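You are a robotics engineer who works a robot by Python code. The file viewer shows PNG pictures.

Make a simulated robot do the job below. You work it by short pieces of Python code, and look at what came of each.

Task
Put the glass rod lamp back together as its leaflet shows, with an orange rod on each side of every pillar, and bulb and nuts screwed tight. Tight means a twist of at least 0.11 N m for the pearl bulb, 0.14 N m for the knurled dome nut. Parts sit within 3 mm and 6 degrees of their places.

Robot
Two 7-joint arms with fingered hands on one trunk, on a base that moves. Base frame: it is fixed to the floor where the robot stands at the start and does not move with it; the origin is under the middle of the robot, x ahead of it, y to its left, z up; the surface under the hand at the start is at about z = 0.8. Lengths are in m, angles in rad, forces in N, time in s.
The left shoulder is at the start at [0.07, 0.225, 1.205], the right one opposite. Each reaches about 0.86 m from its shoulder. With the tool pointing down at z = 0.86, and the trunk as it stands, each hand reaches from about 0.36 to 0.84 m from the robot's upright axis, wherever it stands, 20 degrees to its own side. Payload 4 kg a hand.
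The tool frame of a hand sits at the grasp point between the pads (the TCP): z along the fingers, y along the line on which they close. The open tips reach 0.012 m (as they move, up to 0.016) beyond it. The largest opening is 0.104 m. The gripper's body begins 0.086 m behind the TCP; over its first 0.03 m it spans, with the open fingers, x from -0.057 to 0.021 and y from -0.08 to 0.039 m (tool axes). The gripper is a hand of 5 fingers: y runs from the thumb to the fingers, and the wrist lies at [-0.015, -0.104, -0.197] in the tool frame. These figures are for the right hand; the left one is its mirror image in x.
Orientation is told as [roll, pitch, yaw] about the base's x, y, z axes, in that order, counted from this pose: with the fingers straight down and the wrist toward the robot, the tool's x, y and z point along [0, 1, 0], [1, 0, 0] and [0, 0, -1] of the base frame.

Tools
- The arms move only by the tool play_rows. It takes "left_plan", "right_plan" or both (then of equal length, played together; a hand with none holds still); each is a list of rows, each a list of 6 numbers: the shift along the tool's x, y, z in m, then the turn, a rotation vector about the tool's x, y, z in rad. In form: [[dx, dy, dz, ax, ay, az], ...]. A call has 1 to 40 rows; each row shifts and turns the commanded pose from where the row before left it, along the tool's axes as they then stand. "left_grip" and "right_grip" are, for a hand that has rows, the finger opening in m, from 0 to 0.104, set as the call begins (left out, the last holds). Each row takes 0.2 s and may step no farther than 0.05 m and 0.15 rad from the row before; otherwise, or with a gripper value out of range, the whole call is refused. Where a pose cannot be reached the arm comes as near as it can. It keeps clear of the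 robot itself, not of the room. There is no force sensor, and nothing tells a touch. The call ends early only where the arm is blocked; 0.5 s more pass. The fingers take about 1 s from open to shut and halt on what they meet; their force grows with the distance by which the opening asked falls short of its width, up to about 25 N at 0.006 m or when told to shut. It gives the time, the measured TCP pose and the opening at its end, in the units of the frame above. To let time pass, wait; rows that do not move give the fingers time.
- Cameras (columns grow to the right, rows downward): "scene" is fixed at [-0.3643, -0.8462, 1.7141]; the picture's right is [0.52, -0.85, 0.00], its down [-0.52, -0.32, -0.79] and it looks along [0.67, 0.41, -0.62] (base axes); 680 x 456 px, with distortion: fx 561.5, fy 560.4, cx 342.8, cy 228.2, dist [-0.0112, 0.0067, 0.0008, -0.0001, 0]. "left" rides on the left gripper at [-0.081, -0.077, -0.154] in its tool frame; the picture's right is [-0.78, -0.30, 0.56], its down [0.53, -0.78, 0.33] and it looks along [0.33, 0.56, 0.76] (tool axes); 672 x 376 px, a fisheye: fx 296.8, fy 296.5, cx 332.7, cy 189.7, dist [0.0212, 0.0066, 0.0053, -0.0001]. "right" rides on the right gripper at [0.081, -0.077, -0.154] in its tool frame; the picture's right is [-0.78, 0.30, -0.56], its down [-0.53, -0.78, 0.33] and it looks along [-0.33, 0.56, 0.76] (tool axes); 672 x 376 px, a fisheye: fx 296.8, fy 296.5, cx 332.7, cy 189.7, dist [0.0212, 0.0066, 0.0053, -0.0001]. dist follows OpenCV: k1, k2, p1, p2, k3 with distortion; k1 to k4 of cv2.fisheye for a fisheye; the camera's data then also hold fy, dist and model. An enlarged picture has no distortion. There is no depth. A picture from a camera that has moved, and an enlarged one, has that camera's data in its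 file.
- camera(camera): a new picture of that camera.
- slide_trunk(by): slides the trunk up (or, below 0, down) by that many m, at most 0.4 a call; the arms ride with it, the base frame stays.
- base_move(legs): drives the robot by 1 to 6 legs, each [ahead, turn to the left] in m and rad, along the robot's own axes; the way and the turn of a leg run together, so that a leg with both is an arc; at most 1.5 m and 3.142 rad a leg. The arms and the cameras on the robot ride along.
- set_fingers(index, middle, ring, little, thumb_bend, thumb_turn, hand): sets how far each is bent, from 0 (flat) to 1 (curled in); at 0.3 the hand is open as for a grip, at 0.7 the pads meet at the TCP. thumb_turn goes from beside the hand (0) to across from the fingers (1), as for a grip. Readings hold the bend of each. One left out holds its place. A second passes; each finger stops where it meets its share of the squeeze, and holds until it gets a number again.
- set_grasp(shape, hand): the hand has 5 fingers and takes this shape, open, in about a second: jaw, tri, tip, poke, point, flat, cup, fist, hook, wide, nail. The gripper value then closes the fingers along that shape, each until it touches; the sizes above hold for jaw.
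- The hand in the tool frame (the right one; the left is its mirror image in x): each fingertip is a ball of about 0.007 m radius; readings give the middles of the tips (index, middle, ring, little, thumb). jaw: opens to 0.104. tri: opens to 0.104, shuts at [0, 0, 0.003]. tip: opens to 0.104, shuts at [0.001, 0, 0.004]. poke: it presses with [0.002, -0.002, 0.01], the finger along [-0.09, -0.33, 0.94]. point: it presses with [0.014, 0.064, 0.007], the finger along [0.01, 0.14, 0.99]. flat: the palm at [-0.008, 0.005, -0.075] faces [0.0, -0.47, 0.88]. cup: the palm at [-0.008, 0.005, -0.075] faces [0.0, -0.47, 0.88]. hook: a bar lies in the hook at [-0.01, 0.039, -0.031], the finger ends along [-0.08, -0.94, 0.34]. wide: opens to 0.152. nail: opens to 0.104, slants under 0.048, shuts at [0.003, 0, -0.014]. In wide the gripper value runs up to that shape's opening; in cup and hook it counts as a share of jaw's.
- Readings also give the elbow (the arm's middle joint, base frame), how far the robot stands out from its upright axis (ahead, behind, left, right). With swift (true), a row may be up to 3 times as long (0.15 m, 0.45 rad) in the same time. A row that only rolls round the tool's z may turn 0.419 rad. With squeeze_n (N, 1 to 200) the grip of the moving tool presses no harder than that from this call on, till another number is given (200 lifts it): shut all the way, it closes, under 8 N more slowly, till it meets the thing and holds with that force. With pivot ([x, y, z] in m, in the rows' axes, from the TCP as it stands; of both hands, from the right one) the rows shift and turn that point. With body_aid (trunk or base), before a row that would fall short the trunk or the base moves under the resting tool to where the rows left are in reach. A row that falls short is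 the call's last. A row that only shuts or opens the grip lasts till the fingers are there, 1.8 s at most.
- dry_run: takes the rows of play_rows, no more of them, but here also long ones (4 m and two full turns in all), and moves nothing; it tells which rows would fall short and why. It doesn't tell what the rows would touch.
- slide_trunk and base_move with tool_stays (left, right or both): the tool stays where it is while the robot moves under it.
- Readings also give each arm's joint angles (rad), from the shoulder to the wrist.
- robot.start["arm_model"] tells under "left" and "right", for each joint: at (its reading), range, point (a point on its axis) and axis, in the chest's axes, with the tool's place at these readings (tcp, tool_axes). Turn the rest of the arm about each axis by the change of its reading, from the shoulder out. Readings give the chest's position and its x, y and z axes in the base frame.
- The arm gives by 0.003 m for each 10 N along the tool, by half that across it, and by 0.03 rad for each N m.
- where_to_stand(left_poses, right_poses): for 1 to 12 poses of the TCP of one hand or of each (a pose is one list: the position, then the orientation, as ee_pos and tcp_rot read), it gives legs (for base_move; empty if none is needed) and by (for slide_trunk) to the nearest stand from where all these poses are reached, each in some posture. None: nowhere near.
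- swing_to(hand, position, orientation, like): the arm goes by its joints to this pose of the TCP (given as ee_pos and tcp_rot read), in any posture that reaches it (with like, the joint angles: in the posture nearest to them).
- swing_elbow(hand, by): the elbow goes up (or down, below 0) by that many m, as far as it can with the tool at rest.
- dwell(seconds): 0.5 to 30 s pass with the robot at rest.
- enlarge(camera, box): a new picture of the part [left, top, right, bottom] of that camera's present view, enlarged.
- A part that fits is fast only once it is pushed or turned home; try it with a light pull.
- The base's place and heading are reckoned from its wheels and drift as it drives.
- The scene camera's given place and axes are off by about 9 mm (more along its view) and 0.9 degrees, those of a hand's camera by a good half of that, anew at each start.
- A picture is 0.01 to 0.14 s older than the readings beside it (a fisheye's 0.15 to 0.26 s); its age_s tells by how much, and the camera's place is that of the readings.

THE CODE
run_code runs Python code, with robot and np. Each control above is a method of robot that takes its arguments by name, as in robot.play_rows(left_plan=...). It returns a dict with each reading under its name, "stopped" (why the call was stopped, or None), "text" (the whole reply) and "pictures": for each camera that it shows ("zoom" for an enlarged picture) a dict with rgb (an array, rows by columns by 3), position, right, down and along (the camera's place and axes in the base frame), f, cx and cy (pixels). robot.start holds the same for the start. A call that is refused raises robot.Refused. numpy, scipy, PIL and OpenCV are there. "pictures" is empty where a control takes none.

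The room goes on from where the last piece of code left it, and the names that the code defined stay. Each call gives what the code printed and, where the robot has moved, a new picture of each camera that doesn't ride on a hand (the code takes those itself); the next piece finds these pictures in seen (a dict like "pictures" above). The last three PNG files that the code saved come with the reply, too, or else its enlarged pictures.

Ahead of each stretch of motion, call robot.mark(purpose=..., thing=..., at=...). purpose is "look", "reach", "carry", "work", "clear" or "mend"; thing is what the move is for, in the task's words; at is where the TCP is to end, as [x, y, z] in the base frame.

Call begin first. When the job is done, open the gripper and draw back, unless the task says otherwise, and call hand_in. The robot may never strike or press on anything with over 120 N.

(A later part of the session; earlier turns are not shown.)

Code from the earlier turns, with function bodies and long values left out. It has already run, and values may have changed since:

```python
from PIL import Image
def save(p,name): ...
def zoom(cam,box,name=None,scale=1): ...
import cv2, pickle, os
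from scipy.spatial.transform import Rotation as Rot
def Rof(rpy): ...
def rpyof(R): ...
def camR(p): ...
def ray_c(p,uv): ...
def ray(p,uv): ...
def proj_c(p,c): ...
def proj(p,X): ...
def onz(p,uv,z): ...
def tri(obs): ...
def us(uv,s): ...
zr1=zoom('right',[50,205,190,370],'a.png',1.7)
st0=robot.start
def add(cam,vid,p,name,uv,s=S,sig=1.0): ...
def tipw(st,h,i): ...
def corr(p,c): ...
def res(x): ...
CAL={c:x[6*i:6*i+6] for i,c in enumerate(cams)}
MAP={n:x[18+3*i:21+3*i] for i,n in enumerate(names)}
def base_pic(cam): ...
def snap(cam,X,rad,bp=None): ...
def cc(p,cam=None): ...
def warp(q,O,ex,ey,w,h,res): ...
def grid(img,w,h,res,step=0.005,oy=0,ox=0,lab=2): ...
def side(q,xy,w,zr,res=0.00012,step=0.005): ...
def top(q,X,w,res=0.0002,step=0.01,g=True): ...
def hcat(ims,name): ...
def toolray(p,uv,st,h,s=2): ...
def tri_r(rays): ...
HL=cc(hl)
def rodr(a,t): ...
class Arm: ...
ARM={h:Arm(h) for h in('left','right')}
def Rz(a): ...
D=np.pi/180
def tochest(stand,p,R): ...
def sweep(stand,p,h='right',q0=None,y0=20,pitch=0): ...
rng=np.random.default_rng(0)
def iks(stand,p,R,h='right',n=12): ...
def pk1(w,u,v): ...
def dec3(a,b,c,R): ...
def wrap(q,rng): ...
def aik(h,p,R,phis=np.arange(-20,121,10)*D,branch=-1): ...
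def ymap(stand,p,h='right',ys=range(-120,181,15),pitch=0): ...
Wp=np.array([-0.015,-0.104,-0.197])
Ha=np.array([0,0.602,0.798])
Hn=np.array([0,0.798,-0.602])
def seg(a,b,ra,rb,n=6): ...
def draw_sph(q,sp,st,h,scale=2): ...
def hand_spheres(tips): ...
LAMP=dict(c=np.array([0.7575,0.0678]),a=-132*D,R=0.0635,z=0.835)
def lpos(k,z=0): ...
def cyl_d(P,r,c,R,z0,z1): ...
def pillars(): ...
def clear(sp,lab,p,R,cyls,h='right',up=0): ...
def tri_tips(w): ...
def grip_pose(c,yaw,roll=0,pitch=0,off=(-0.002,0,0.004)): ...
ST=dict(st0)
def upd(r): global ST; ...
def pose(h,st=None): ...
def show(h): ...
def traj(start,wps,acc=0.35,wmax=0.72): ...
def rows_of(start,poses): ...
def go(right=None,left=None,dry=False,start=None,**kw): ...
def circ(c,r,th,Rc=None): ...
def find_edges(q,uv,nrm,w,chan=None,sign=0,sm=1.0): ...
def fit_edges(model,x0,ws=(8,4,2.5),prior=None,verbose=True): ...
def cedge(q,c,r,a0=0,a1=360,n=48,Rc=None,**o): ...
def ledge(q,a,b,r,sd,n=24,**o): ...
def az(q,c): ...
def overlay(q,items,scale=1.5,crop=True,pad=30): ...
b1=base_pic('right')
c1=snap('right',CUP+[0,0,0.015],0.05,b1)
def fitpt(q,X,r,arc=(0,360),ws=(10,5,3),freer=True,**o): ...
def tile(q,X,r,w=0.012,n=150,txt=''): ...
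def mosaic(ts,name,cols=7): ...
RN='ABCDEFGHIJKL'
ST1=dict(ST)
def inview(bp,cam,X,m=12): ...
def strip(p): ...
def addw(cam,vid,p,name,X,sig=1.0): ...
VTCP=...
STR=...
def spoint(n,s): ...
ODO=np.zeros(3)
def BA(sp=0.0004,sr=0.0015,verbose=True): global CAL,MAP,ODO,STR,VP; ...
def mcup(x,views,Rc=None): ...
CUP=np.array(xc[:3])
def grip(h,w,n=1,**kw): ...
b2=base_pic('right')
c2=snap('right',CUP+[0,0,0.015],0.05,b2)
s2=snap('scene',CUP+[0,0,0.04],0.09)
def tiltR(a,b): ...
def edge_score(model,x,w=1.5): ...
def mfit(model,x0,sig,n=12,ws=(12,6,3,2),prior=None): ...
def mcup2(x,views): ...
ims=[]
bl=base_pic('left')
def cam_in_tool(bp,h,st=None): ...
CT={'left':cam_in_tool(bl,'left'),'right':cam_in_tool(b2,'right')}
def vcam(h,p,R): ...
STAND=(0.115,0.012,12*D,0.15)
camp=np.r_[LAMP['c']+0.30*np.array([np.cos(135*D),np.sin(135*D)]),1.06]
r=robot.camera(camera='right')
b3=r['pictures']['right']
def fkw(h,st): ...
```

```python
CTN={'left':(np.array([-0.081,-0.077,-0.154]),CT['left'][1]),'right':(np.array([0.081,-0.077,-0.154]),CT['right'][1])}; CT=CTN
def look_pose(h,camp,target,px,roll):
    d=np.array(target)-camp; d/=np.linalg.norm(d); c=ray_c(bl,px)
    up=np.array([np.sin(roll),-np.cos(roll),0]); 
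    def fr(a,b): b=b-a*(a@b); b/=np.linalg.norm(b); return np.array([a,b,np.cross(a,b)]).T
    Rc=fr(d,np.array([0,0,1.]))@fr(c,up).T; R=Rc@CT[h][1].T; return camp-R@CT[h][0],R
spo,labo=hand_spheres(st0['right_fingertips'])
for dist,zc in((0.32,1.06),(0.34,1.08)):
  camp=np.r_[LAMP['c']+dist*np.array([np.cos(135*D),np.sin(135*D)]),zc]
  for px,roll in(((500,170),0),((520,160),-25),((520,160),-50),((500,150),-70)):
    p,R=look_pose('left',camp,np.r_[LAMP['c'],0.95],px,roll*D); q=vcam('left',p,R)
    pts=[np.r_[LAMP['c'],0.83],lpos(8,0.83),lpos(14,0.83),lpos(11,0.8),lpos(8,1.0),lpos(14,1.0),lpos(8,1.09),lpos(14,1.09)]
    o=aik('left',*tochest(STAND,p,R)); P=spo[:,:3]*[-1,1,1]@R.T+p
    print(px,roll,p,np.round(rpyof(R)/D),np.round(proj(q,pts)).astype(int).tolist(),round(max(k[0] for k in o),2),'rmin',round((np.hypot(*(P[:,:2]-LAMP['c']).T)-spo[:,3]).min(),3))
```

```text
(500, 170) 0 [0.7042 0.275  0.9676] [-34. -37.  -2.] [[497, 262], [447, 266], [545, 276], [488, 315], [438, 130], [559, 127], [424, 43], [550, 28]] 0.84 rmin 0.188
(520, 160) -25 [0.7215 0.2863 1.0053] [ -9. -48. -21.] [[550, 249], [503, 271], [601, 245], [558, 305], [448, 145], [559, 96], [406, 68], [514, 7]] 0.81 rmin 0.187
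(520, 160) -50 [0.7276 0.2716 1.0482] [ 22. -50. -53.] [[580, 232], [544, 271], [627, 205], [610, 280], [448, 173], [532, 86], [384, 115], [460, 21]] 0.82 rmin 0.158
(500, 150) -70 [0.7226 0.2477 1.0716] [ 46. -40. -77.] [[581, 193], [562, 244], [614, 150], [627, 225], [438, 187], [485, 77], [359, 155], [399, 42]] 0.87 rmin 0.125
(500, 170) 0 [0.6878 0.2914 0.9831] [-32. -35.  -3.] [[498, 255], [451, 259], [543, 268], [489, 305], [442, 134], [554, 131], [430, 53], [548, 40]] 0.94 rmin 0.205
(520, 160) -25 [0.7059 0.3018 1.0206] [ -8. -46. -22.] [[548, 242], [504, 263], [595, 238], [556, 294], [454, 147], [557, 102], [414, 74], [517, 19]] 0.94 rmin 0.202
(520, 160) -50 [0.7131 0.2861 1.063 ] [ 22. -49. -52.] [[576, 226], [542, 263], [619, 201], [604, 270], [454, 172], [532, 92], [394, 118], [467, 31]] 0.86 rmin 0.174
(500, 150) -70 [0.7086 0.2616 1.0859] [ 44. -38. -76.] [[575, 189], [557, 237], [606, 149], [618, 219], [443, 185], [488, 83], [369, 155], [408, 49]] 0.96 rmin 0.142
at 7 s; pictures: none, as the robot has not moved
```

```python
camp=np.r_[LAMP['c']+0.34*np.array([np.cos(135*D),np.sin(135*D)]),1.08]
LVIEW=look_pose('left',camp,np.r_[LAMP['c'],0.95],(500,170),0)
pl,Rl=tochest(STAND,*LVIEW); pl=np.r_[pl[:2],1.09]
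p,R=pose('right'); R2=Rz(-29*D)@Rof([-7*D,-3*D,0])
robot.mark(purpose='carry',thing='reflector cup',at=[0.766,0.073,0.85])
wr=[(p+[0,0,0.12],R,0.15,0.05),(np.array([0.36,-0.24,0.96]),R2,0.22)]
wl=[(pl,Rl,0.2)]
go(right=wr,left=wl,dry=True)
```

```text
15 rows; right hand would fall short: row 7, 8, 9, 10, 11, 12, 13, 14, 15 (row 7: joint 4 at its end (1 is at the shoulder); short by 0.005 m and 0.0 rad; the last pose is in reach with the trunk moved by 0.1 m; with body_aid the robot looks for a place from which the rows are in reach)
left fingertips at the last pose, as now bent (base frame): [[0.662, 0.136, 1.124], [0.671, 0.147, 1.117], [0.68, 0.162, 1.113], [0.679, 0.186, 1.118], [0.572, 0.165, 1.055]]
right fingertips at the last pose, as now bent (base frame): [[0.394, -0.25, 0.955], [0.385, -0.265, 0.958], [0.344, -0.252, 1.018], [0.338, -0.26, 1.025], [0.333, -0.226, 0.954]]
at 7 s; pictures: scene
```

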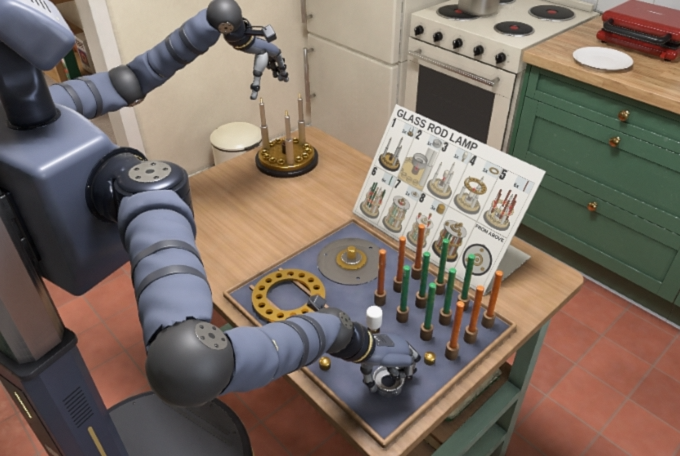

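```python
p,R=pose('right')
robot.mark(purpose='carry',thing='reflector cup',at=[0.766,0.073,0.85])
go(right=[(p+[0,0,0.07],R,0.08)],left=[(pl,Rl,0.2)])
r=upd(robot.slide_trunk(by=0.15)); show('right'); show('left'); print(ST['chest position'],ST['stands out'])
b3=base_pic('right'); c3=snap('right',pose('right')[0]+[0,0,-0.005],0.05,b3)
hcat([b3['rgb'],c3['rgb']],'a.png'); save(base_pic('left'),'b.png')
```

```text
right: 9 rows, err mm [-0.7 -2.8 -1.5] mrad [-1.4 -0.4  0.9]
right [ 0.2182 -0.5738  0.8933] rpy [ -7.1   -3.32 -29.91] w 0.0494 q [1.278, 2.316, -1.944, 2.257, 0.489, -0.555, 1.094] t 8.8
left: 9 rows, err mm [ 0.3  0.4 -0.8] mrad [ 1.  -1.1 -1.5]
left [0.6187 0.1546 1.0892] rpy [-31.97 -35.41 -15.13] w 0.1037 q [0.674, 0.799, -0.466, 1.845, 1.253, -0.672, 0.278] t 8.8
right [ 0.2185 -0.5726  1.0436] rpy [ -7.16  -3.27 -29.91] w 0.0494 q [1.276, 2.323, -1.932, 2.262, 0.511, -0.559, 1.077] t 11.2
left [0.618  0.154  1.2394] rpy [-32.14 -35.24 -14.9 ] w 0.1037 q [0.681, 0.798, -0.464, 1.847, 1.248, -0.682, 0.288] t 11.2
[0.0012, 0.0002, 1.3523] [0.69, 0.27, 0.536, 0.626]
at 11 s; pictures: scene, a.png, b.png
```

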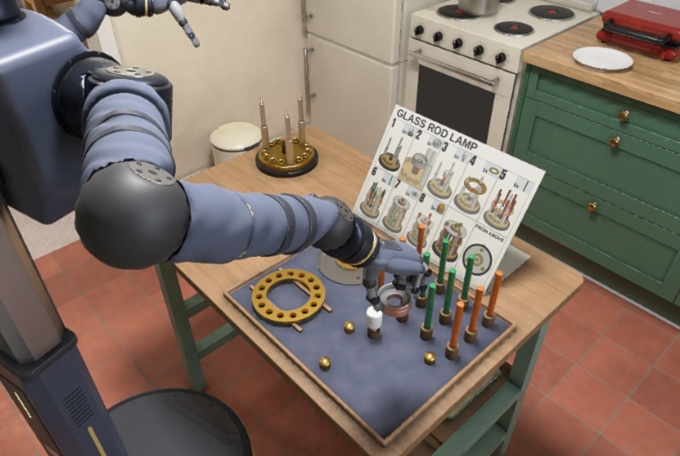

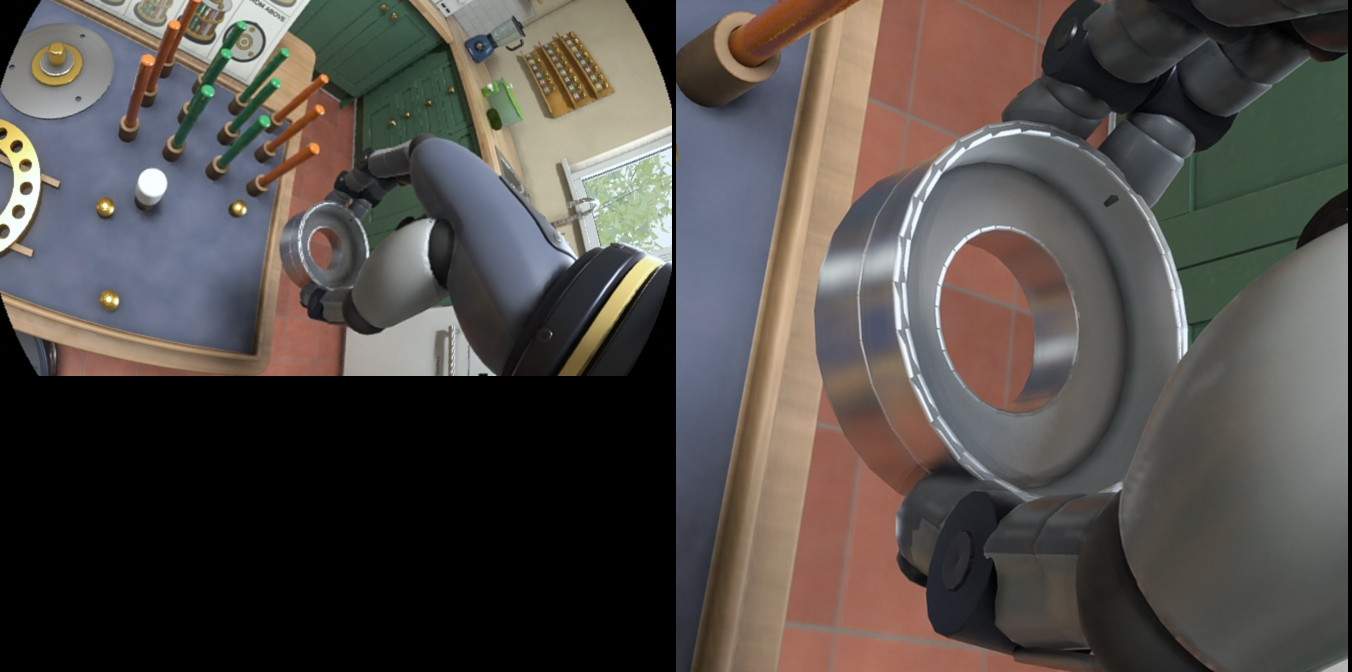

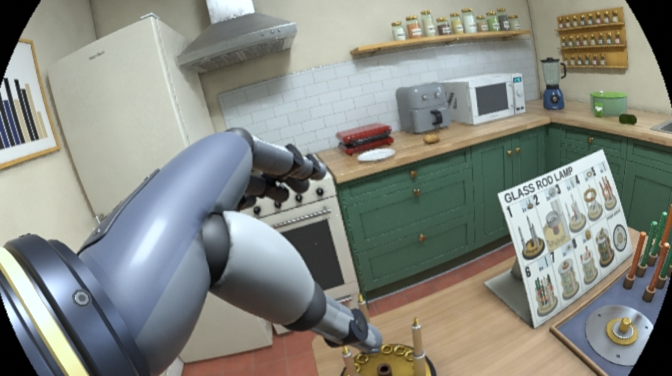

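```python
RAD={'rod':0.0052,'nut':0.0045,'bul':0.004,'lid':0.0037,'rin':0.0088,'kno':0.009}
PEND=[]
def ccv(p,vid=None):
    return cc(p)
def wpt(n): return MAP[n]
def autoobs(cam,vid,names,bp=None,name='a.png',cols=9,n=120):
    global PEND
    bp=bp or base_pic(cam); ts=[]; PEND=[]
    for nm in names:
        X=wpt(nm)
        if not inview(bp,cam,X,8): continue
        d=np.linalg.norm(X-bp['position']); p=snap(cam,X,max(0.018,d*0.09),bp); q=cc(p)
        r0=RAD.get(nm[:3],0.0112 if nm[0]=='s' else 0.007); arc=(0,360)
        if nm[0]=='s' or nm[0]=='P': arc=(90,270)
        if nm.endswith('sh'): r0=0.010; arc=(-110,110)
        if nm.endswith('top'): r0=0.0062; arc=(-120,120)
        a=az(q,X); mod=lambda x:[cedge(q,[x[0],x[1],X[2]],x[2],a+arc[0],a+arc[1],40)]
        best=None; pxm=q['f']/d*0.001
        for k in range(8):
            x0=np.r_[X[:2]+(rng.normal(size=2)*0.0012 if k else 0),r0]
            try: x=fit_edges(mod,x0,(max(3,1.0*pxm),max(2,0.4*pxm)),prior=lambda y:np.array([(y[2]-r0)/0.0001]),verbose=False)
            except Exception as e: continue
            s=edge_score(mod,x)
            if best is None or s>best[0]: best=(s,x)
        if best is None: continue
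        x=best[1]; Xf=np.r_[x[:2],X[2]]; PEND.append((cam,vid,p,nm,Xf))
        ts.append(tile(q,Xf,x[2],w=max(0.009,r0*1.5),n=n,txt=f'{nm} {(Xf-X)[0]*1000:.1f},{(Xf-X)[1]*1000:.1f}'))
    mosaic(ts,name,cols); return list(PEND)
def accept(pend,skip=(),only=None,sig=1.0):
    for cam,vid,p,nm,X in pend:
        if nm in skip or (only is not None and nm not in only): continue
        addw(cam,vid,p,nm,X,sig*p['f']/1800*1.2)
RODS=['rod'+c for c in RN]
VTCP[('right',2)]=pose('right')[0]; VTCP[('left',2)]=pose('left')[0]
pr2=autoobs('right',2,RODS+['nut1','nut2','nut3','bulb','lidh1','lidh2','lidh3','knob']+[f'ring{i}' for i in range(15)],b3)
pl2=autoobs('left',2,['rodA','rodB','rodC','lidh1','lidh2','lidh3','knob','P0top','P1top','P2top','P0sh','s1','s2','s3','s4','s6'],name='b.png')
```

```text
at 11 s; pictures: a.png, b.png
```

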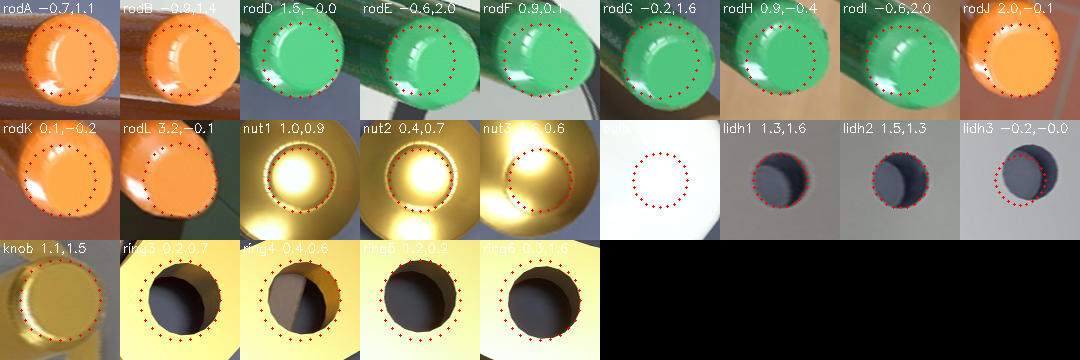

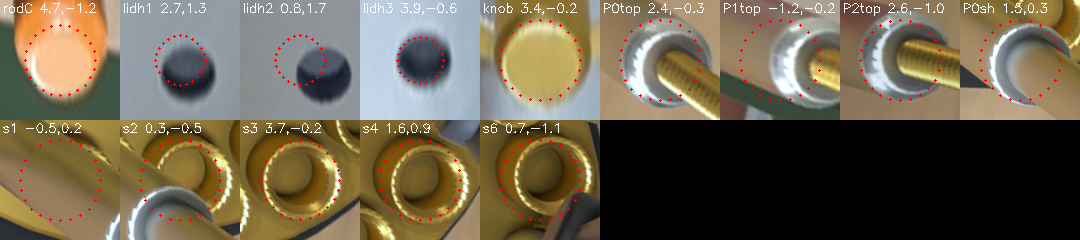

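```python
def acceptm(pend,picks,n=120,sig=1.5):
    for cam,vid,p,nm,X in pend:
        if nm in picks:
            r0=RAD.get(nm[:3],0.0112 if nm[0]=='s' else 0.007)
            if nm.endswith('sh'): r0=0.010
            if nm.endswith('top'): r0=0.0062
            res=2*max(0.009,r0*1.5)/n; u,v=picks[nm]; addw(cam,vid,p,nm,X+np.array([u-n/2,n/2-v,0])*res,sig*p['f']/1800)
acceptm(pr2,dict(rodA=(70,58),rodB=(77,60),rodD=(67,55),rodE=(72,68),rodF=(72,63),rodG=(69,66),rodH=(70,56),rodI=(77,70),rodJ=(62,59),rodK=(70,60),rodL=(63,60),nut1=(61,58),nut2=(62,58),lidh1=(60,60),lidh2=(61,60),lidh3=(70,52),knob=(63,59),ring3=(64,58),ring4=(64,58),ring5=(60,56),ring6=(64,62)))
acceptm(pl2,dict(rodC=(60,61),lidh1=(68,74),lidh2=(84,75),lidh3=(64,60),knob=(61,61),P0top=(67,60),P0sh=(66,62),s3=(62,60),s4=(70,63)))
BA(sp=0.0007)
ST2=dict(ST)
robot.mark(purpose='carry',thing='reflector cup',at=[0.766,0.073,0.85])
r=upd(robot.base_move(legs=[[0.116,12*D]])); print(ST['robot x, y, heading'],ST['chest position'],ST['chest axes']); show('right'); show('left')
```

```text
cost 60.2 dof 270
scene [ -2.8   3.1  -2.3 -20.8 -11.5  -2.3] +- [2.5 1.8 2.9 1.1 1.9 1.6]
left [-0.5  0.9  5.7 11.2 -4.7  5.7] +- [1.7 1.4 1.3 2.2 2.2 1.9]
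right [ 1.5 -1.1  1.8  3.9 -6.1  0.8] +- [1.3 1.4 1.1 1.9 1.5 2. ]
odo [-0.  0.  0.]
{'lx': (0.7652, 1.7), 'ly': (0.0728, 1.6), 'la': (-132.943, 2.7), 'R': (0.0643, 0.2), 'zs': (0.8375, 1.3), 'zsh': (0.9087, 1.2), 'ztop': (0.981, 1.1), 'rx': (0.2984, 1.2), 'ry': (-0.2794, 1.1), 'ra': (32.8768, 2.6), 'rz': (0.8222, 1.4), 'dx': (0.4774, 1.4), 'dy': (-0.3321, 1.2), 'da': (104.8043, 2.7), 'dz': (0.8096, 1.3), 'zrod': (0.9556, 1.3), 'znut': (0.8263, 1.4)}
('left', 0) [ 0.7  0.4  0.   0.9 -1.9 -0.5]
('left', 2) [-0.6 -0.2 -0.3  0.1  1.1 -0.9]
('right', 0) [-0.5  0.2  0.1 -0.   0.4 -0.7]
('right', 1) [ 0.6  0.2  0.5 -0.1 -1.   1.4]
('right', 2) [-0.2 -0.9 -0.5  0.3  0.6 -0.3]
outl [('right', 2, 'rodD', [0.8, -2.7]), ('right', 2, 'rodF', [2.9, 0.2])]
[0.1147, 0.0093, 0.204] [0.1137, 0.0114, 1.3517] [[0.9786, 0.2057, 0.0011], [-0.2057, 0.9786, 0.0003], [-0.0011, -0.0005, 1.0]]
right [ 0.4474 -0.5045  1.0443] rpy [ -7.05  -3.38 -18.11] w 0.0495 q [1.274, 2.323, -1.929, 2.262, 0.513, -0.557, 1.075] t 13.1
left [0.6877 0.29   1.2399] rpy [-31.97 -35.24  -3.21] w 0.1037 q [0.682, 0.796, -0.464, 1.847, 1.248, -0.684, 0.288] t 13.1
at 13 s; pictures: scene
```

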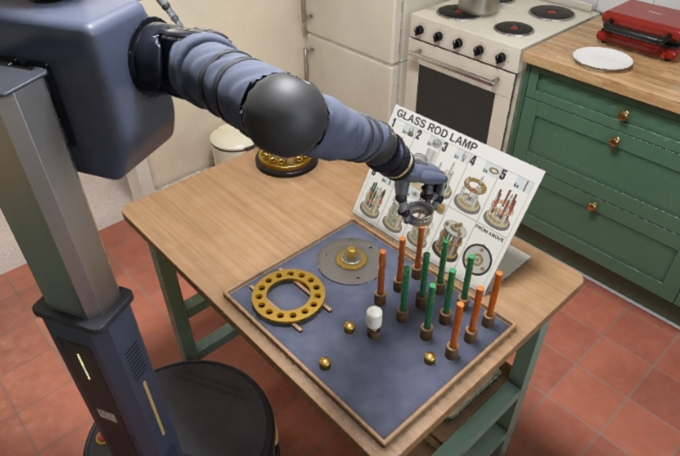

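```python
def cc(p,cam=None):
    cam=cam or p['cam']; q=corr(p,CAL[cam])
    if cam=='scene' or p.get('old'):
        M=Rz(ODO[2]).T; q['position']=M@(q['position']-[.5+ODO[0],-.2+ODO[1],0])+[.5,-.2,0]
        for k in('right','down','along'): q[k]=M@q[k]
    return q
def snap(cam,X,rad,bp=None):
    bp=bp or base_pic(cam); q=cc(bp,cam); X=np.array(X,float)
    d=X-q['position']; d/=np.linalg.norm(d); e1=np.cross(d,camR(q)[:,1]); e1/=np.linalg.norm(e1); e2=np.cross(d,e1)
    uv=proj(q,[X+rad*(np.cos(t)*e1+np.sin(t)*e2) for t in np.linspace(0,2*np.pi,16)])
    H,W=bp['rgb'].shape[:2]
    box=[max(0,uv[:,0].min()),max(0,uv[:,1].min()),min(W,uv[:,0].max()),min(H,uv[:,1].max())]
    p=dict(robot.enlarge(camera=cam,box=[int(round(b)) for b in box])['pictures']['zoom']); p['cam']=cam
    return p
def hough(q,X,rs,arc=(0,360),search=0.004,res=0.0001,cap=6,pol=0):
    """centre of a level circle near X; rs = radii tried"""
    w=max(rs)+search+0.001; im=top(q,X,w,res,g=False).astype('float32'); sg=max(1.0,0.8*np.linalg.norm(X-q['position'])/q['f']/res)
    im=cv2.GaussianBlur(im,(0,0),sg); gx=cv2.Sobel(im,-1,1,0)/8*sg; gy=-cv2.Sobel(im,-1,0,1)/8*sg; n=int(search/res); c0=w/res; a=az(q,X); best=None
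    G=[]
    th=np.linspace(a+arc[0],a+arc[1],40,endpoint=arc[1]-arc[0]<360)*D
    for t in th:
        gn=gx*np.cos(t)+gy*np.sin(t); gt=-gx*np.sin(t)+gy*np.cos(t)
        m=np.linalg.norm(gn,axis=2) if pol==0 else np.maximum(pol*gn.sum(2)/1.7,0)
        m=np.maximum(m-1.5*np.linalg.norm(gt,axis=2),0); G.append(m/(m+cap))
    for r in rs:
        acc=0
        for t,m in zip(th,G): acc=acc+cv2.getRectSubPix(m.astype('float32'),(2*n+1,2*n+1),(float(c0+r*np.cos(t)/res),float(c0-r*np.sin(t)/res)))
        k=np.unravel_index(acc.argmax(),acc.shape)
        if best is None or acc[k]>best[0]: best=(acc[k],np.array([X[0]+(k[1]-n)*res,X[1]-(k[0]-n)*res,X[2]]),r)
    return best[1],best[2],best[0]/40
def spec(nm):
    if nm[:3]=='rod': return dict(rs=[0.0049,0.0051,0.0053],cap=1.5)
    if nm[:3]=='nut': return dict(rs=[0.0046,0.0048,0.005],cap=4)
    if nm[:3]=='lid': return dict(rs=[0.0038,0.004,0.0042],pol=1,cap=10)
    if nm[:3]=='rin': return dict(rs=[0.0078,0.008,0.0082],cap=10)
    if nm[:3]=='kno': return dict(rs=[0.0088,0.009,0.0092],cap=4)
    if nm[0]=='s': return dict(rs=[0.0096,0.01,0.0104,0.0108,0.0112],cap=10)
    if nm.endswith('sh'): return dict(rs=[0.0094,0.0097,0.010],arc=(-125,125),cap=10)
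    if nm.endswith('top'): return dict(rs=[0.005,0.0053,0.0056],arc=(-130,130),cap=10)
def autoobs(cam,vid,names,bp=None,name='a.png',cols=10,n=110,search=0.004):
    bp=bp or base_pic(cam); ts=[]; pend=[]
    for nm in names:
        X=MAP[nm] if spoint(nm,STR) is None else spoint(nm,STR)
        if not inview(bp,cam,X,8): continue
        d=np.linalg.norm(X-bp['position']); p=snap(cam,X,max(0.02,d*0.1),bp); q=cc(p)
        Xf,r,s=hough(q,X,search=search,**spec(nm)); pend.append((cam,vid,p,nm,Xf))
        t=tile(q,Xf,r,w=max(0.009,r*1.5),n=n,txt=f'{nm} {r*1000:.1f}'); cv2.putText(t,f'{(Xf-X)[0]*1000:.1f},{(Xf-X)[1]*1000:.1f} {s:.2f}',(2,n-4),0,0.38,(255,255,255),1); ts.append(t)
    if name: mosaic(ts,name,cols)
    return pend
b100=base_pic('right'); bl100=base_pic('left'); VTCP[('right',100)]=pose('right')[0]; VTCP[('left',100)]=pose('left')[0]
TRAY=RODS+['nut1','nut2','nut3','lidh1','lidh2','lidh3','knob']+[f'ring{i}' for i in range(15)]
SOCK=[f's{i}' for i in range(15) if i%5]; PIL_=[f'P{i}{k}' for i in range(3) for k in('sh','top')]
pr=autoobs('right',100,TRAY,b100,search=0.005)
hcat([b100['rgb'],bl100['rgb']],'b.png')
```

```text
at 13 s; pictures: a.png, b.png
```

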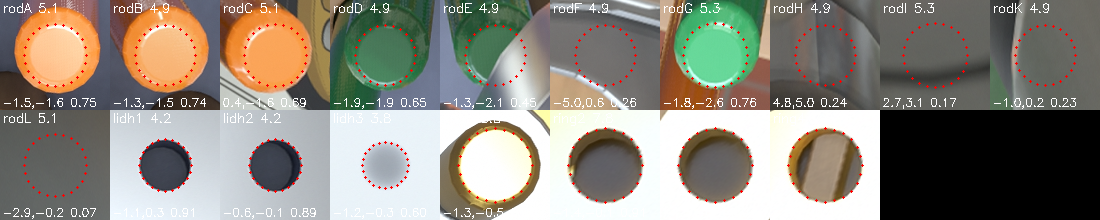

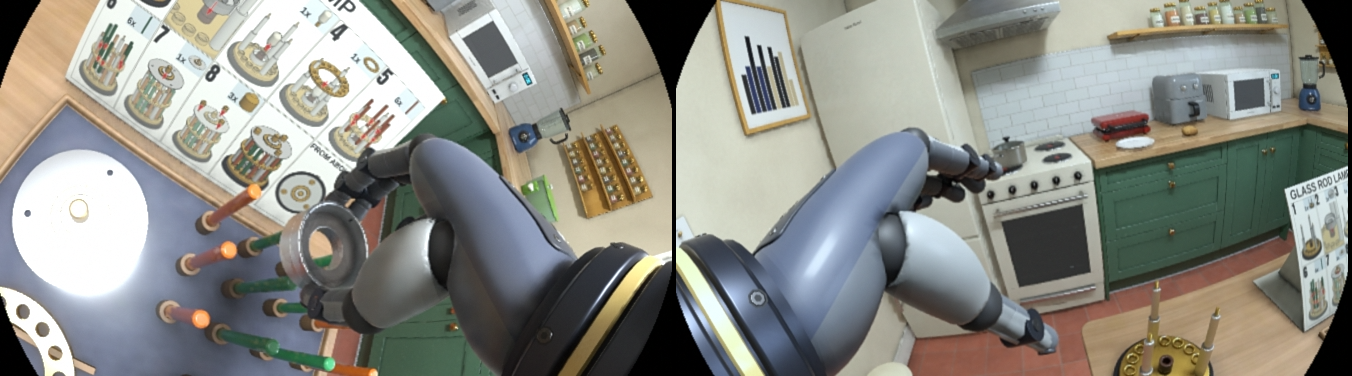

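```python
accept(pr,skip=('rodE','rodF','rodH','rodI','rodK','rodL'))
pl=autoobs('left',100,SOCK+PIL_,bl100,name='b.png',search=0.005)
def mcup2(x,views):
    c=np.array(x[:3]); Rc=tiltR(x[3],x[4]); e=Rc[:,2]; o=[]
    for q in views:
        d=Rc.T@(q['position']-c); a=np.arctan2(d[1],d[0])/D
        o+=[cedge(q,c+e*0.0213,0.0286,a+100,a+260,Rc=Rc),cedge(q,c+e*0.0095,0.0135,a-70,a+70,24,Rc=Rc),cedge(q,c,0.0283,a-70,a+70,24,Rc=Rc),cedge(q,c,0.0135,a+130,a+230,16,Rc=Rc),cedge(q,c+e*0.0095,0.0135,a+120,a+240,16,Rc=Rc),cedge(q,c+e*0.010,0.0285,a-60,a+60,16,Rc=Rc)]
    return o
p,R=pose('right'); c100=snap('right',p+[0,0,-0.005],0.045,b100); q=cc(c100)
x0=np.r_[p+R@[0,-0.0005,0.018],-0.05,-0.02]
xh=mfit(lambda x:mcup2(x,[q]),x0,np.array([.0015,.0015,.0015,.05,.05]),40,prior=lambda y:(y[:3]-x0[:3])/0.004)
hcat([overlay(q,mcup2(xh,[q]),1.5)],'a.png')
def to_tool(pic,X,h='right'):
    """world point as seen in this picture -> tool frame, by the nominal mount"""
    return CT[h][0]+CT[h][1]@camR(pic).T@(np.array(X)-pic['position'])
def dir_tool(pic,d,h='right'): return CT[h][1]@camR(pic).T@np.array(d)
print('in tool',to_tool(c100,xh[:3]),dir_tool(c100,tiltR(*xh[3:])[:,2]),'tilt deg',xh[3:]/D)
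```

```text
scores [0.29 0.25 0.24 0.24 0.24] [ 0.4486 -0.5058  1.0282 -0.037   0.017 ]
in tool [0.001  0.0002 0.0167] [-0.0811  0.0629 -0.9947] tilt deg [-2.1192  0.9716]
at 13 s; pictures: b.png, a.png
```

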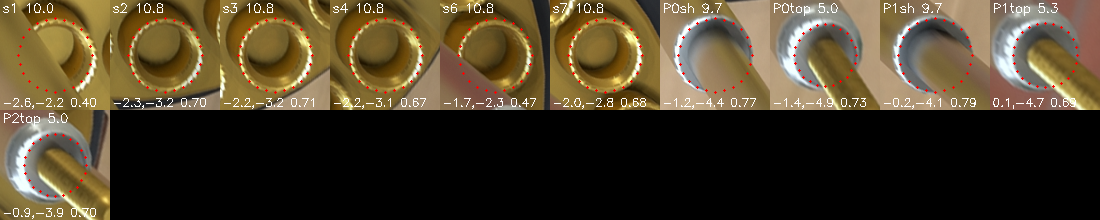

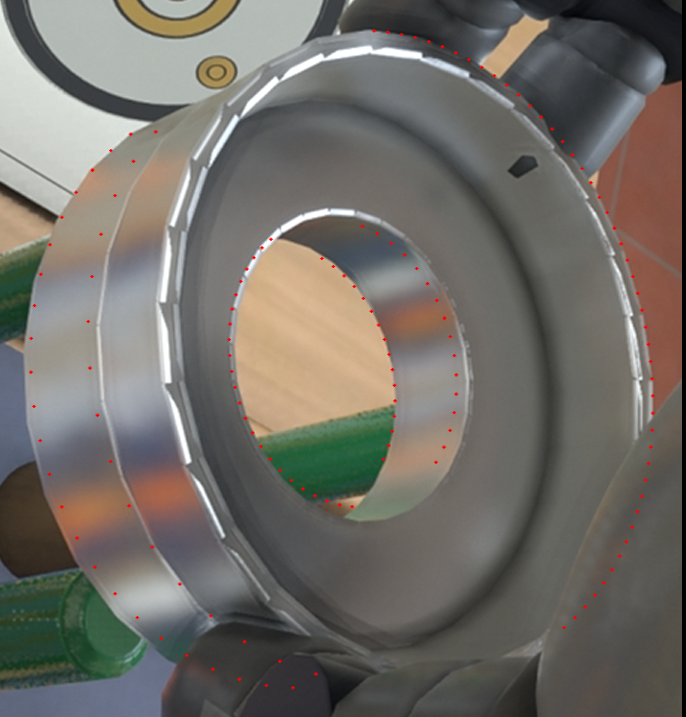

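```python
accept(pl,skip=('s1','s6','P0top','P1top','P2top'))
def cupmodel(q,x,d):
    c=np.array(x[:3]); Rc=tiltR(x[3],x[4]); e=Rc[:,2]
    dd=Rc.T@(q['position']-c); a=np.arctan2(dd[1],dd[0])/D
    return [cedge(q,c+e*d[0],d[1],a+100,a+260,Rc=Rc),cedge(q,c+e*d[2],d[3],a-60,a+60,24,Rc=Rc),cedge(q,c,d[1],a-70,a+70,24,Rc=Rc),cedge(q,c,d[3],a+135,a+225,20,Rc=Rc),cedge(q,c+e*d[2],d[3],a+110,a+250,24,Rc=Rc),cedge(q,c+e*d[4],d[1],a-60,a+60,20,Rc=Rc)]
q1=corr(c1,CAL['right']); q=cc(c100)
mod=lambda y:cupmodel(q1,[y[0],y[1],y[2],0,0],y[8:])+cupmodel(q,y[3:8],y[8:])
y0=np.r_[CUP,xh[:3]+[0,0,-0.0005],-0.05,0,0.0215,0.0285,0.0112,0.014,0.0118]
y=mfit(mod,y0,np.r_[[.0005]*3,[.0007]*3,.02,.02,[.0003]*5],30,ws=(8,4,2),prior=lambda y:np.r_[(y[2]-CUP[2])/0.0005])
CUPD=y[8:]; xh=y[3:8]
hcat([overlay(q1,mod(y),1.3),overlay(q,mod(y),1.2)],'a.png')
print('in tool',to_tool(c100,xh[:3]),dir_tool(c100,tiltR(*xh[3:])[:,2]),'tilt deg',xh[3:]/D)
BA(sp=0.0007)
```

```text
scores [0.52 0.52 0.48 0.44 0.43] [ 0.218  -0.5739  0.8058  0.4476 -0.5043  1.0298 -0.0059 -0.0077  0.0212  0.0287  0.0108  0.014   0.0121]
in tool [ 0.002  -0.001   0.0149] [-0.1182  0.0491 -0.9918] tilt deg [-0.3377 -0.4395]
cost 82.8 dof 306
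scene [ -3.9   3.3  -2.3 -20.3 -10.8  -3. ] +- [2.4 1.8 2.9 1.  1.8 1.5]
left [-0.8  1.9  5.6 12.8 -4.9  5.8] +- [1.7 1.3 1.3 2.  2.1 1.7]
right [ 1.2 -1.   1.7  4.1 -5.7  0.9] +- [1.3 1.4 1.1 1.8 1.4 1.8]
odo [ 0.0015  0.0014 -0.0002]
{'lx': (0.7634, 1.7), 'ly': (0.0716, 1.5), 'la': (-132.9463, 2.7), 'R': (0.0643, 0.2), 'zs': (0.838, 1.3), 'zsh': (0.9098, 1.2), 'ztop': (0.9815, 1.1), 'rx': (0.297, 1.4), 'ry': (-0.2803, 1.4), 'ra': (32.9084, 2.7), 'rz': (0.8222, 1.3), 'dx': (0.4758, 1.5), 'dy': (-0.333, 1.4), 'da': (104.8207, 2.6), 'dz': (0.8101, 1.3), 'zrod': (0.9561, 1.3), 'znut': (0.8267, 1.4)}
('left', 0) [ 0.8  0.2  0.2  0.5 -1.7  0. ]
('left', 2) [-0.6 -0.5  0.1 -0.1  2.2 -1.1]
('left', 100) [ 0.1  0.4 -0.8  0.7 -1.2  0.1]
('right', 0) [-0.4  0.5  0.4 -0.1  0.3 -0.7]
('right', 1) [ 0.6  0.3  1.   0.1 -1.5  1.5]
('right', 2) [-0.2 -0.8 -0.1  0.9  0.3 -0.1]
('right', 100) [-0.1 -0.4 -1.5 -0.9  0.5 -0.3]
outl [('right', 2, 'rodD', [0.9, -3.3]), ('right', 2, 'rodF', [2.9, 0.4])]
at 13 s; pictures: a.png
```

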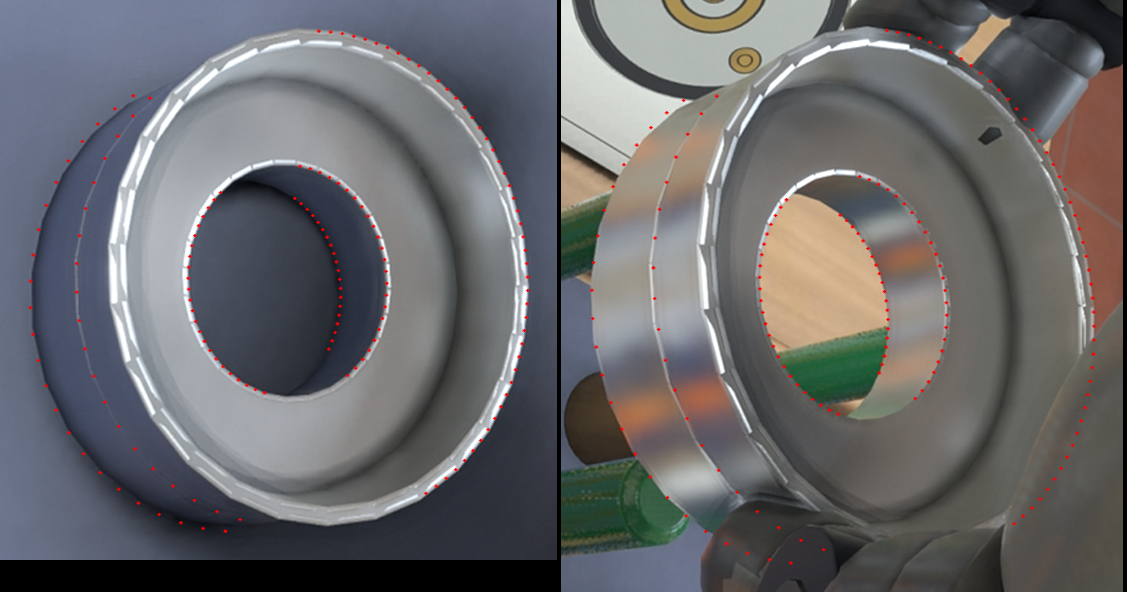

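```python
def lampupd():
    LAMP.update(c=np.array([STR['lx'],STR['ly']]),a=STR['la'],R=STR['R'],z=STR['ztop']-0.150)
lampupd()
CMD={h:pose(h) for h in('left','right')}; HIST=[]
def go(right=None,left=None,dry=False,quiet=False,acc=0.35,**kw):
    plans={}
    for h,w in(('right',right),('left',left)):
        if w is not None: plans[h]=rows_of(CMD[h],traj(CMD[h],w,acc))
    n=max(len(v) for v in plans.values())
    for h in plans: plans[h]+=[[0.]*6]*(n-len(plans[h]))
    if dry:
        r=robot.dry_run(**{h+'_plan':v[:40] for h,v in plans.items()}); print(n,'rows;',r['text'].split('\n')[0]); return r
    for i in range(0,n,40):
        r=upd(robot.play_rows(**{h+'_plan':v[i:i+40] for h,v in plans.items()},**(kw if i==0 else {})))
        if r.get('stopped'): break
    for h,w in(('right',right),('left',left)):
        if w is not None:
            CMD[h]=(np.array(w[-1][0],float),w[-1][1]); p,R=pose(h); e=p-w[-1][0]; ea=Rot.from_matrix(R@w[-1][1].T).as_rotvec()
            t,Q=fkw(h,ST); HIST.append((h,CMD[h],(p,R),(t,Q),list(ST[h+'_joint angles'])))
            if not quiet or np.abs(e).max()>0.004 or np.abs(ea).max()>0.02: print(f'{h}: {n} rows, at',p,np.round(rpyof(R)/D,1),'err mm',np.round(e*1000,1),'fk',np.round((t-w[-1][0])*1000,1),'mrad',np.round(ea*1000,1),'w',ST[h+'_gripper_width'],'q',np.round(ST[h+'_joint angles'],2),'t',ST['clock'],'trunk',ST['chest position'][2])
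            if r.get('stopped'): CMD[h]=(p,R)
    return r
STAND=(0.1137,0.0114,0.206,0.147)
tp_=np.array(ST['right_fingertips']); tp_[:2,1]+=0.007; tp_[4,1]-=0.007
sp,lab=hand_spheres(tp_); CUPT=np.array([0.0015,-0.001,0.0158])
for y in range(-26,-5,2): 
    d,l=clear(sp,lab,*grip_pose(np.r_[LAMP['c'],LAMP['z']],y*D,-7*D,-3*D,off=CUPT),pillars(),up=1); print(y,round(d*1000,1),l,end=' | ')
pc_,Rc_=grip_pose(np.r_[LAMP['c'],LAMP['z']],-16*D,-7*D,-3*D,off=CUPT)
camp=np.r_[LAMP['c']+0.34*np.array([np.cos(135*D),np.sin(135*D)]),1.08]
LVIEW=look_pose('left',camp,np.r_[LAMP['c'],0.95],(500,170),0)
wr=[(np.r_[pc_[:2],1.065],Rc_,0.23,0.035),(np.r_[pc_[:2],0.975],Rc_,0.10)]
wl=[(*LVIEW,0.2)]
print(); go(right=wr,left=wl,dry=True)
```

```text
-26 4.8 palm | -24 5.1 f1 | -22 4.0 f1 | -20 3.0 f1 | -18 2.2 f1 | -16 1.5 f1 | -14 0.9 f1 | -12 0.5 f1 | -10 0.3 f1 | -8 0.3 f1 | -6 0.4 f1 | 
22 rows; every row is in reach
at 13 s; pictures: scene
```

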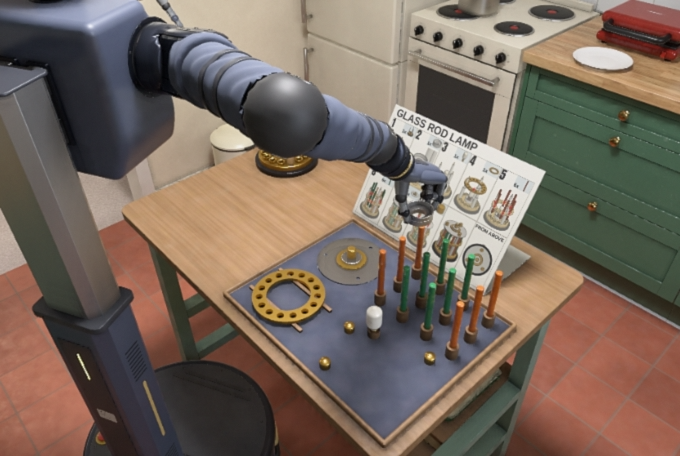

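```python
p,R=pose('right')
hs=snap('scene',p+[0,0,0.045],0.075); ho=snap('right',p+R@[-0.005,0.035,-0.035],0.05,b100)
sp,lab=hand_spheres(ST['right_fingertips'])
Image.fromarray(draw_sph(cc(hs),sp,ST,'right',2.2)[:,250:1250]).save('a.png')
Image.fromarray(ho['rgb']).resize((1008,1008),Image.LANCZOS).save('b.png')
```

```text
at 13 s; pictures: a.png, b.png
```

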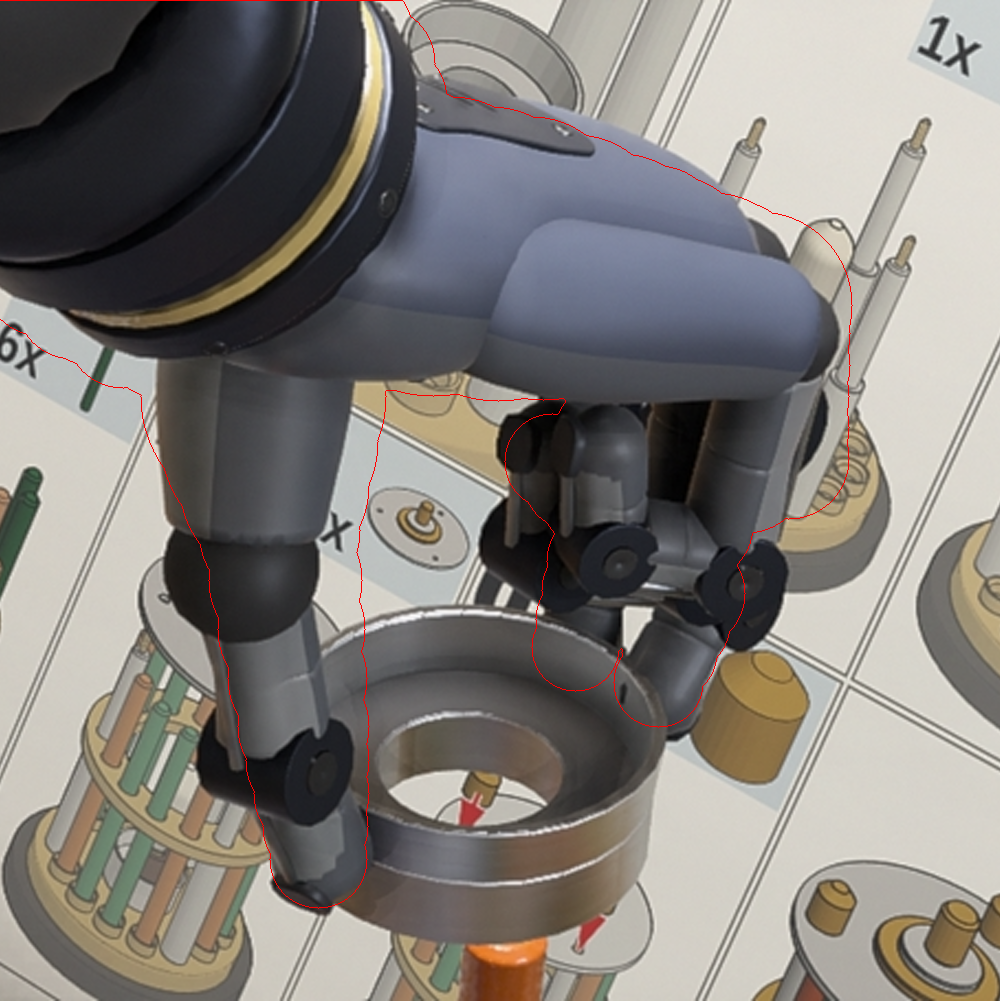

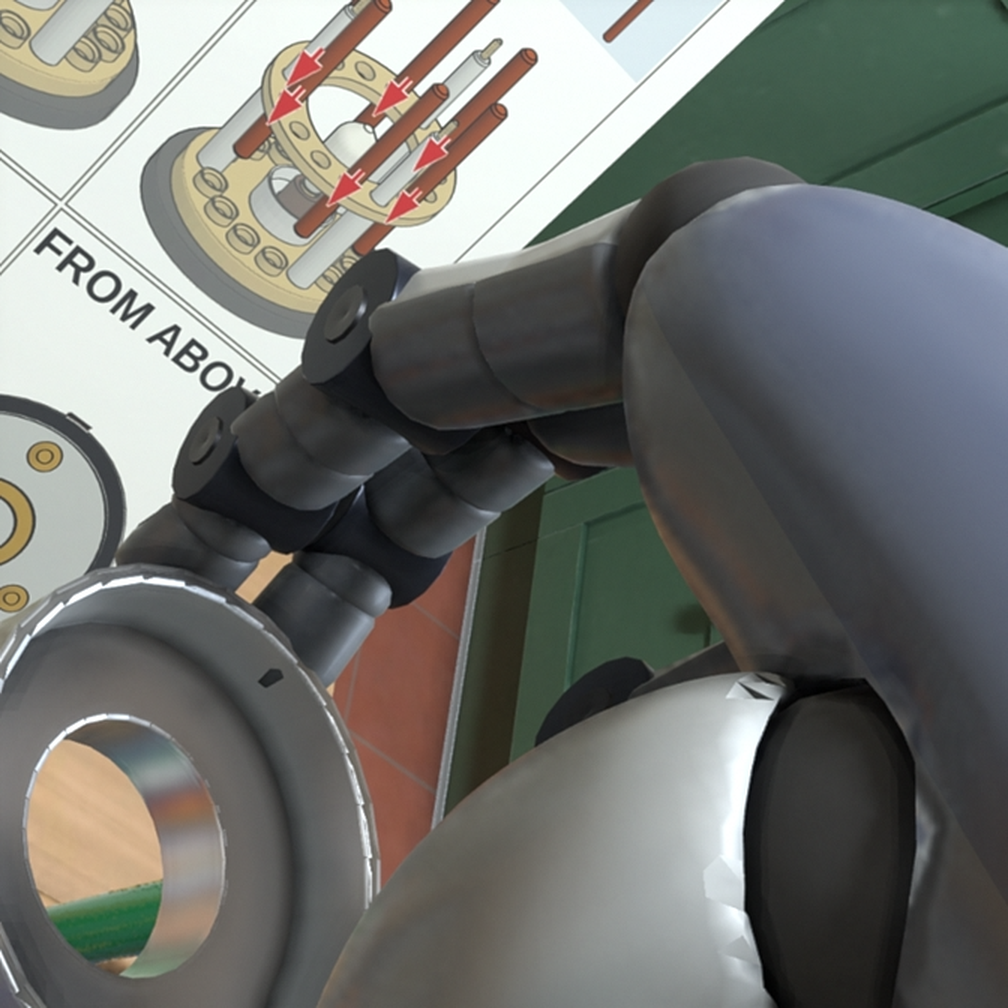

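```python
def onx(o,d,x): return o+d*(x-o[0])/d[0]
HS=cc(hs); HO=cc(ho)
for n,uv,x in [('mDIP',(735,603),-0.009),('mPIP',(785,432),-0.010),('mTip',(668,690),-0.0085),('tMCP',(242,575),0.003),('tIP',(278,770),0.001),('tTip',(322,862),0),('lPIP',(742,585),-0.049),('lDIP',(617,563),-0.046),('lMCP',(790,335),-0.044),('tCMC',(255,330),0.006)]:
    print(n,onx(*toolray(HS,(uv[0]+250,uv[1]),ST,'right',2.2),x))
for n,uv,x in [('iPIP',(345,312),0.0165),('iDIP',(207,440),0.017),('iMCP',(715,260),0.007),('mDIP',(365,535),-0.009),('mTip',(295,640),-0.0085)]:
    print(n,onx(*toolray(HO,uv,ST,'right',1.5),x))
print(ST['right_fingertips'])
```

```text
mDIP [-0.009   0.0488 -0.0048]
mPIP [-0.01    0.0599 -0.0309]
mTip [-0.0085  0.0339  0.004 ]
tMCP [ 0.003  -0.0413 -0.0508]
tIP [ 0.001  -0.039  -0.0157]
tTip [ 0.     -0.0325  0.0043]
lPIP [-0.049   0.0087 -0.0454]
lDIP [-0.046  -0.0135 -0.0593]
lMCP [-0.044   0.0254 -0.0779]
tCMC [ 0.006  -0.0323 -0.0873]
iPIP [ 0.0165  0.047  -0.0334]
iDIP [ 0.017   0.0386 -0.0129]
iMCP [ 0.007   0.036  -0.0758]
mDIP [-0.009   0.0446 -0.0081]
mTip [-0.0085  0.0314 -0.0005]
[[0.0096, 0.0323, 0.003], [-0.0077, 0.0326, 0.0022], [-0.0254, -0.0052, -0.0641], [-0.0369, -0.0061, -0.0698], [0.0, -0.0332, 0.0034]]
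at 13 s; pictures: none, as the robot has not moved
```

```python
from scipy.optimize import brentq
MCP=np.array([[0.0065,0.033,-0.077],[-0.011,0.034,-0.079],[-0.028,0.031,-0.080],[-0.044,0.0254,-0.080]])
LK=[(0.044,0.025,0.017),(0.052,0.028,0.017),(0.046,0.026,0.017),(0.038,0.024,0.016)]
def finger(i,t):
    m=MCP[i]; L=LK[i]; v=(t-m)[1:]; c=np.linalg.norm(v)
    def ch(a): an=np.array([0,a,1.6*a]); return np.cumsum(np.stack([np.array(L)*np.cos(an),np.array(L)*np.sin(an)],1),0)
    a=0 if c>=sum(L) else (brentq(lambda a:np.linalg.norm(ch(a)[-1])-c,0,2.0) if np.linalg.norm(ch(2.0)[-1])<c else 2.0)
    P=ch(a); g=np.arctan2(v[1],v[0])-np.arctan2(P[-1,1],P[-1,0]); P=P@np.array([[np.cos(g),np.sin(g)],[-np.sin(g),np.cos(g)]])
    f=np.cumsum(L)/sum(L); return [np.r_[m[0]+(t[0]-m[0])*f[k],m[1:]+P[k]] for k in range(2)]
def hand_spheres(tips):
    tips=np.array(tips,float); sp=[];lab=[]
    def put(l,s): sp.extend(s); lab.extend([l]*len(s))
    ex=np.array([0.003,0,0])
    for i in range(4):
        m=MCP[i]; t=tips[i]; p1,p2=finger(i,t)
        put('f%d'%i,seg(m,p1,0.0095,0.008,8)+seg(p1,p2,0.008,0.0075,5)+seg(p2,t,0.0075,0.007,4)+[np.r_[p+s*ex,r] for p,r in((p1,0.008),(p2,0.0075)) for s in(1,-1)])
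    t=tips[4]; cm=np.array([0.007,-0.032,-0.095]); mc=np.array([0.003+0.4*t[0],-0.038+0.1*t[1],-0.052]); ip=np.array([0.001+0.8*t[0],-0.02+0.58*t[1],-0.018])
    put('th',seg(cm,(cm+mc)/2,0.014,0.0165,4)+seg((cm+mc)/2,mc,0.0165,0.012,4)+seg(mc,ip,0.012,0.009,6)+seg(ip,t,0.009,0.0075,5)+[np.r_[ip+s*ex,0.009] for s in(1,-1)])
    for f in np.linspace(0,1,6):
        k=np.array([0.007,0.025,-0.081])*(1-f)+np.array([-0.044,0.019,-0.084])*f; h=np.array([0.004,-0.027,-0.111])*(1-f)+np.array([-0.039,-0.027,-0.111])*f
        w=np.array([-0.005,-0.052,-0.126])*(1-f)+np.array([-0.025,-0.052,-0.126])*f
        put('palm',seg(k,h,0.0135,0.0175,7)+seg(h,w,0.0175,0.021,4))
    for s,r in((0.082,0.026),(0.07,0.027),(0.058,0.027),(0.04,0.021)):
        put('flange',[np.r_[Wp+Ha*s+r*(np.cos(t)*np.array([1.,0,0])+np.sin(t)*Hn),0.008] for t in np.linspace(0,2*np.pi,24,endpoint=False)])
    put('wrist',[np.r_[Wp,0.041]])
    cam=np.array([0.081,-0.081,-0.162])
    put('cam',[np.r_[cam,0.022]]+seg(np.array([0.015,-0.08,-0.165]),cam,0.011,0.011,7))
    return np.array(sp),lab
Image.fromarray(draw_sph(HS,hand_spheres(ST['right_fingertips'])[0],ST,'right',1.6)[:,180:900]).save('a.png')
Image.fromarray(draw_sph(HL,hand_spheres(st0['right_fingertips'])[0],st0,'left')[250:850, 500:1000]).save('b.png')
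tp_=np.array(ST['right_fingertips']); tp_[:2,1]+=0.006; tp_[4,1]-=0.006
sp,lab=hand_spheres(tp_); res_=[]
for roll in range(-16,3,2):
  for pitch in range(-12,7,2):
    for y in range(-50,50,2):
        d,l=clear(sp,lab,*grip_pose(np.r_[LAMP['c'],LAMP['z']],y*D,roll*D,pitch*D,off=CUPT),pillars(),up=1); res_.append((round(d*1000,1),y,roll,pitch,l,round(np.hypot(roll+7,pitch+3),1)))
for lim in(1.5,4,6,8,12): print(lim,sorted([r for r in res_ if r[5]<=lim],reverse=True)[:3])
```

```text
1.5 [(np.float64(-0.9), 10, -8, -2, 'palm', np.float64(1.4)), (np.float64(-1.5), 8, -8, -4, 'f1', np.float64(1.4)), (np.float64(-1.6), 8, -8, -2, 'f1', np.float64(1.4))]
4 [(np.float64(2.3), 12, -10, -2, 'f1', np.float64(3.2)), (np.float64(1.4), 14, -10, -2, 'palm', np.float64(3.2)), (np.float64(1.1), 10, -10, -4, 'f1', np.float64(3.2))]
6 [(np.float64(6.4), 16, -12, 0, 'f1', np.float64(5.8)), (np.float64(5.3), 18, -12, 0, 'palm', np.float64(5.8)), (np.float64(4.8), 14, -12, -2, 'f1', np.float64(5.1))]
8 [(np.float64(9.1), 18, -14, 0, 'f1', np.float64(7.6)), (np.float64(8.4), 20, -14, 0, 'palm', np.float64(7.6)), (np.float64(7.5), 16, -14, -2, 'f1', np.float64(7.1))]
12 [(np.float64(9.1), 18, -14, 2, 'f1', np.float64(8.6)), (np.float64(9.1), 18, -14, 0, 'f1', np.float64(7.6)), (np.float64(8.8), 20, -14, 2, 'flange', np.float64(8.6))]
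at 13 s; pictures: a.png, b.png
```

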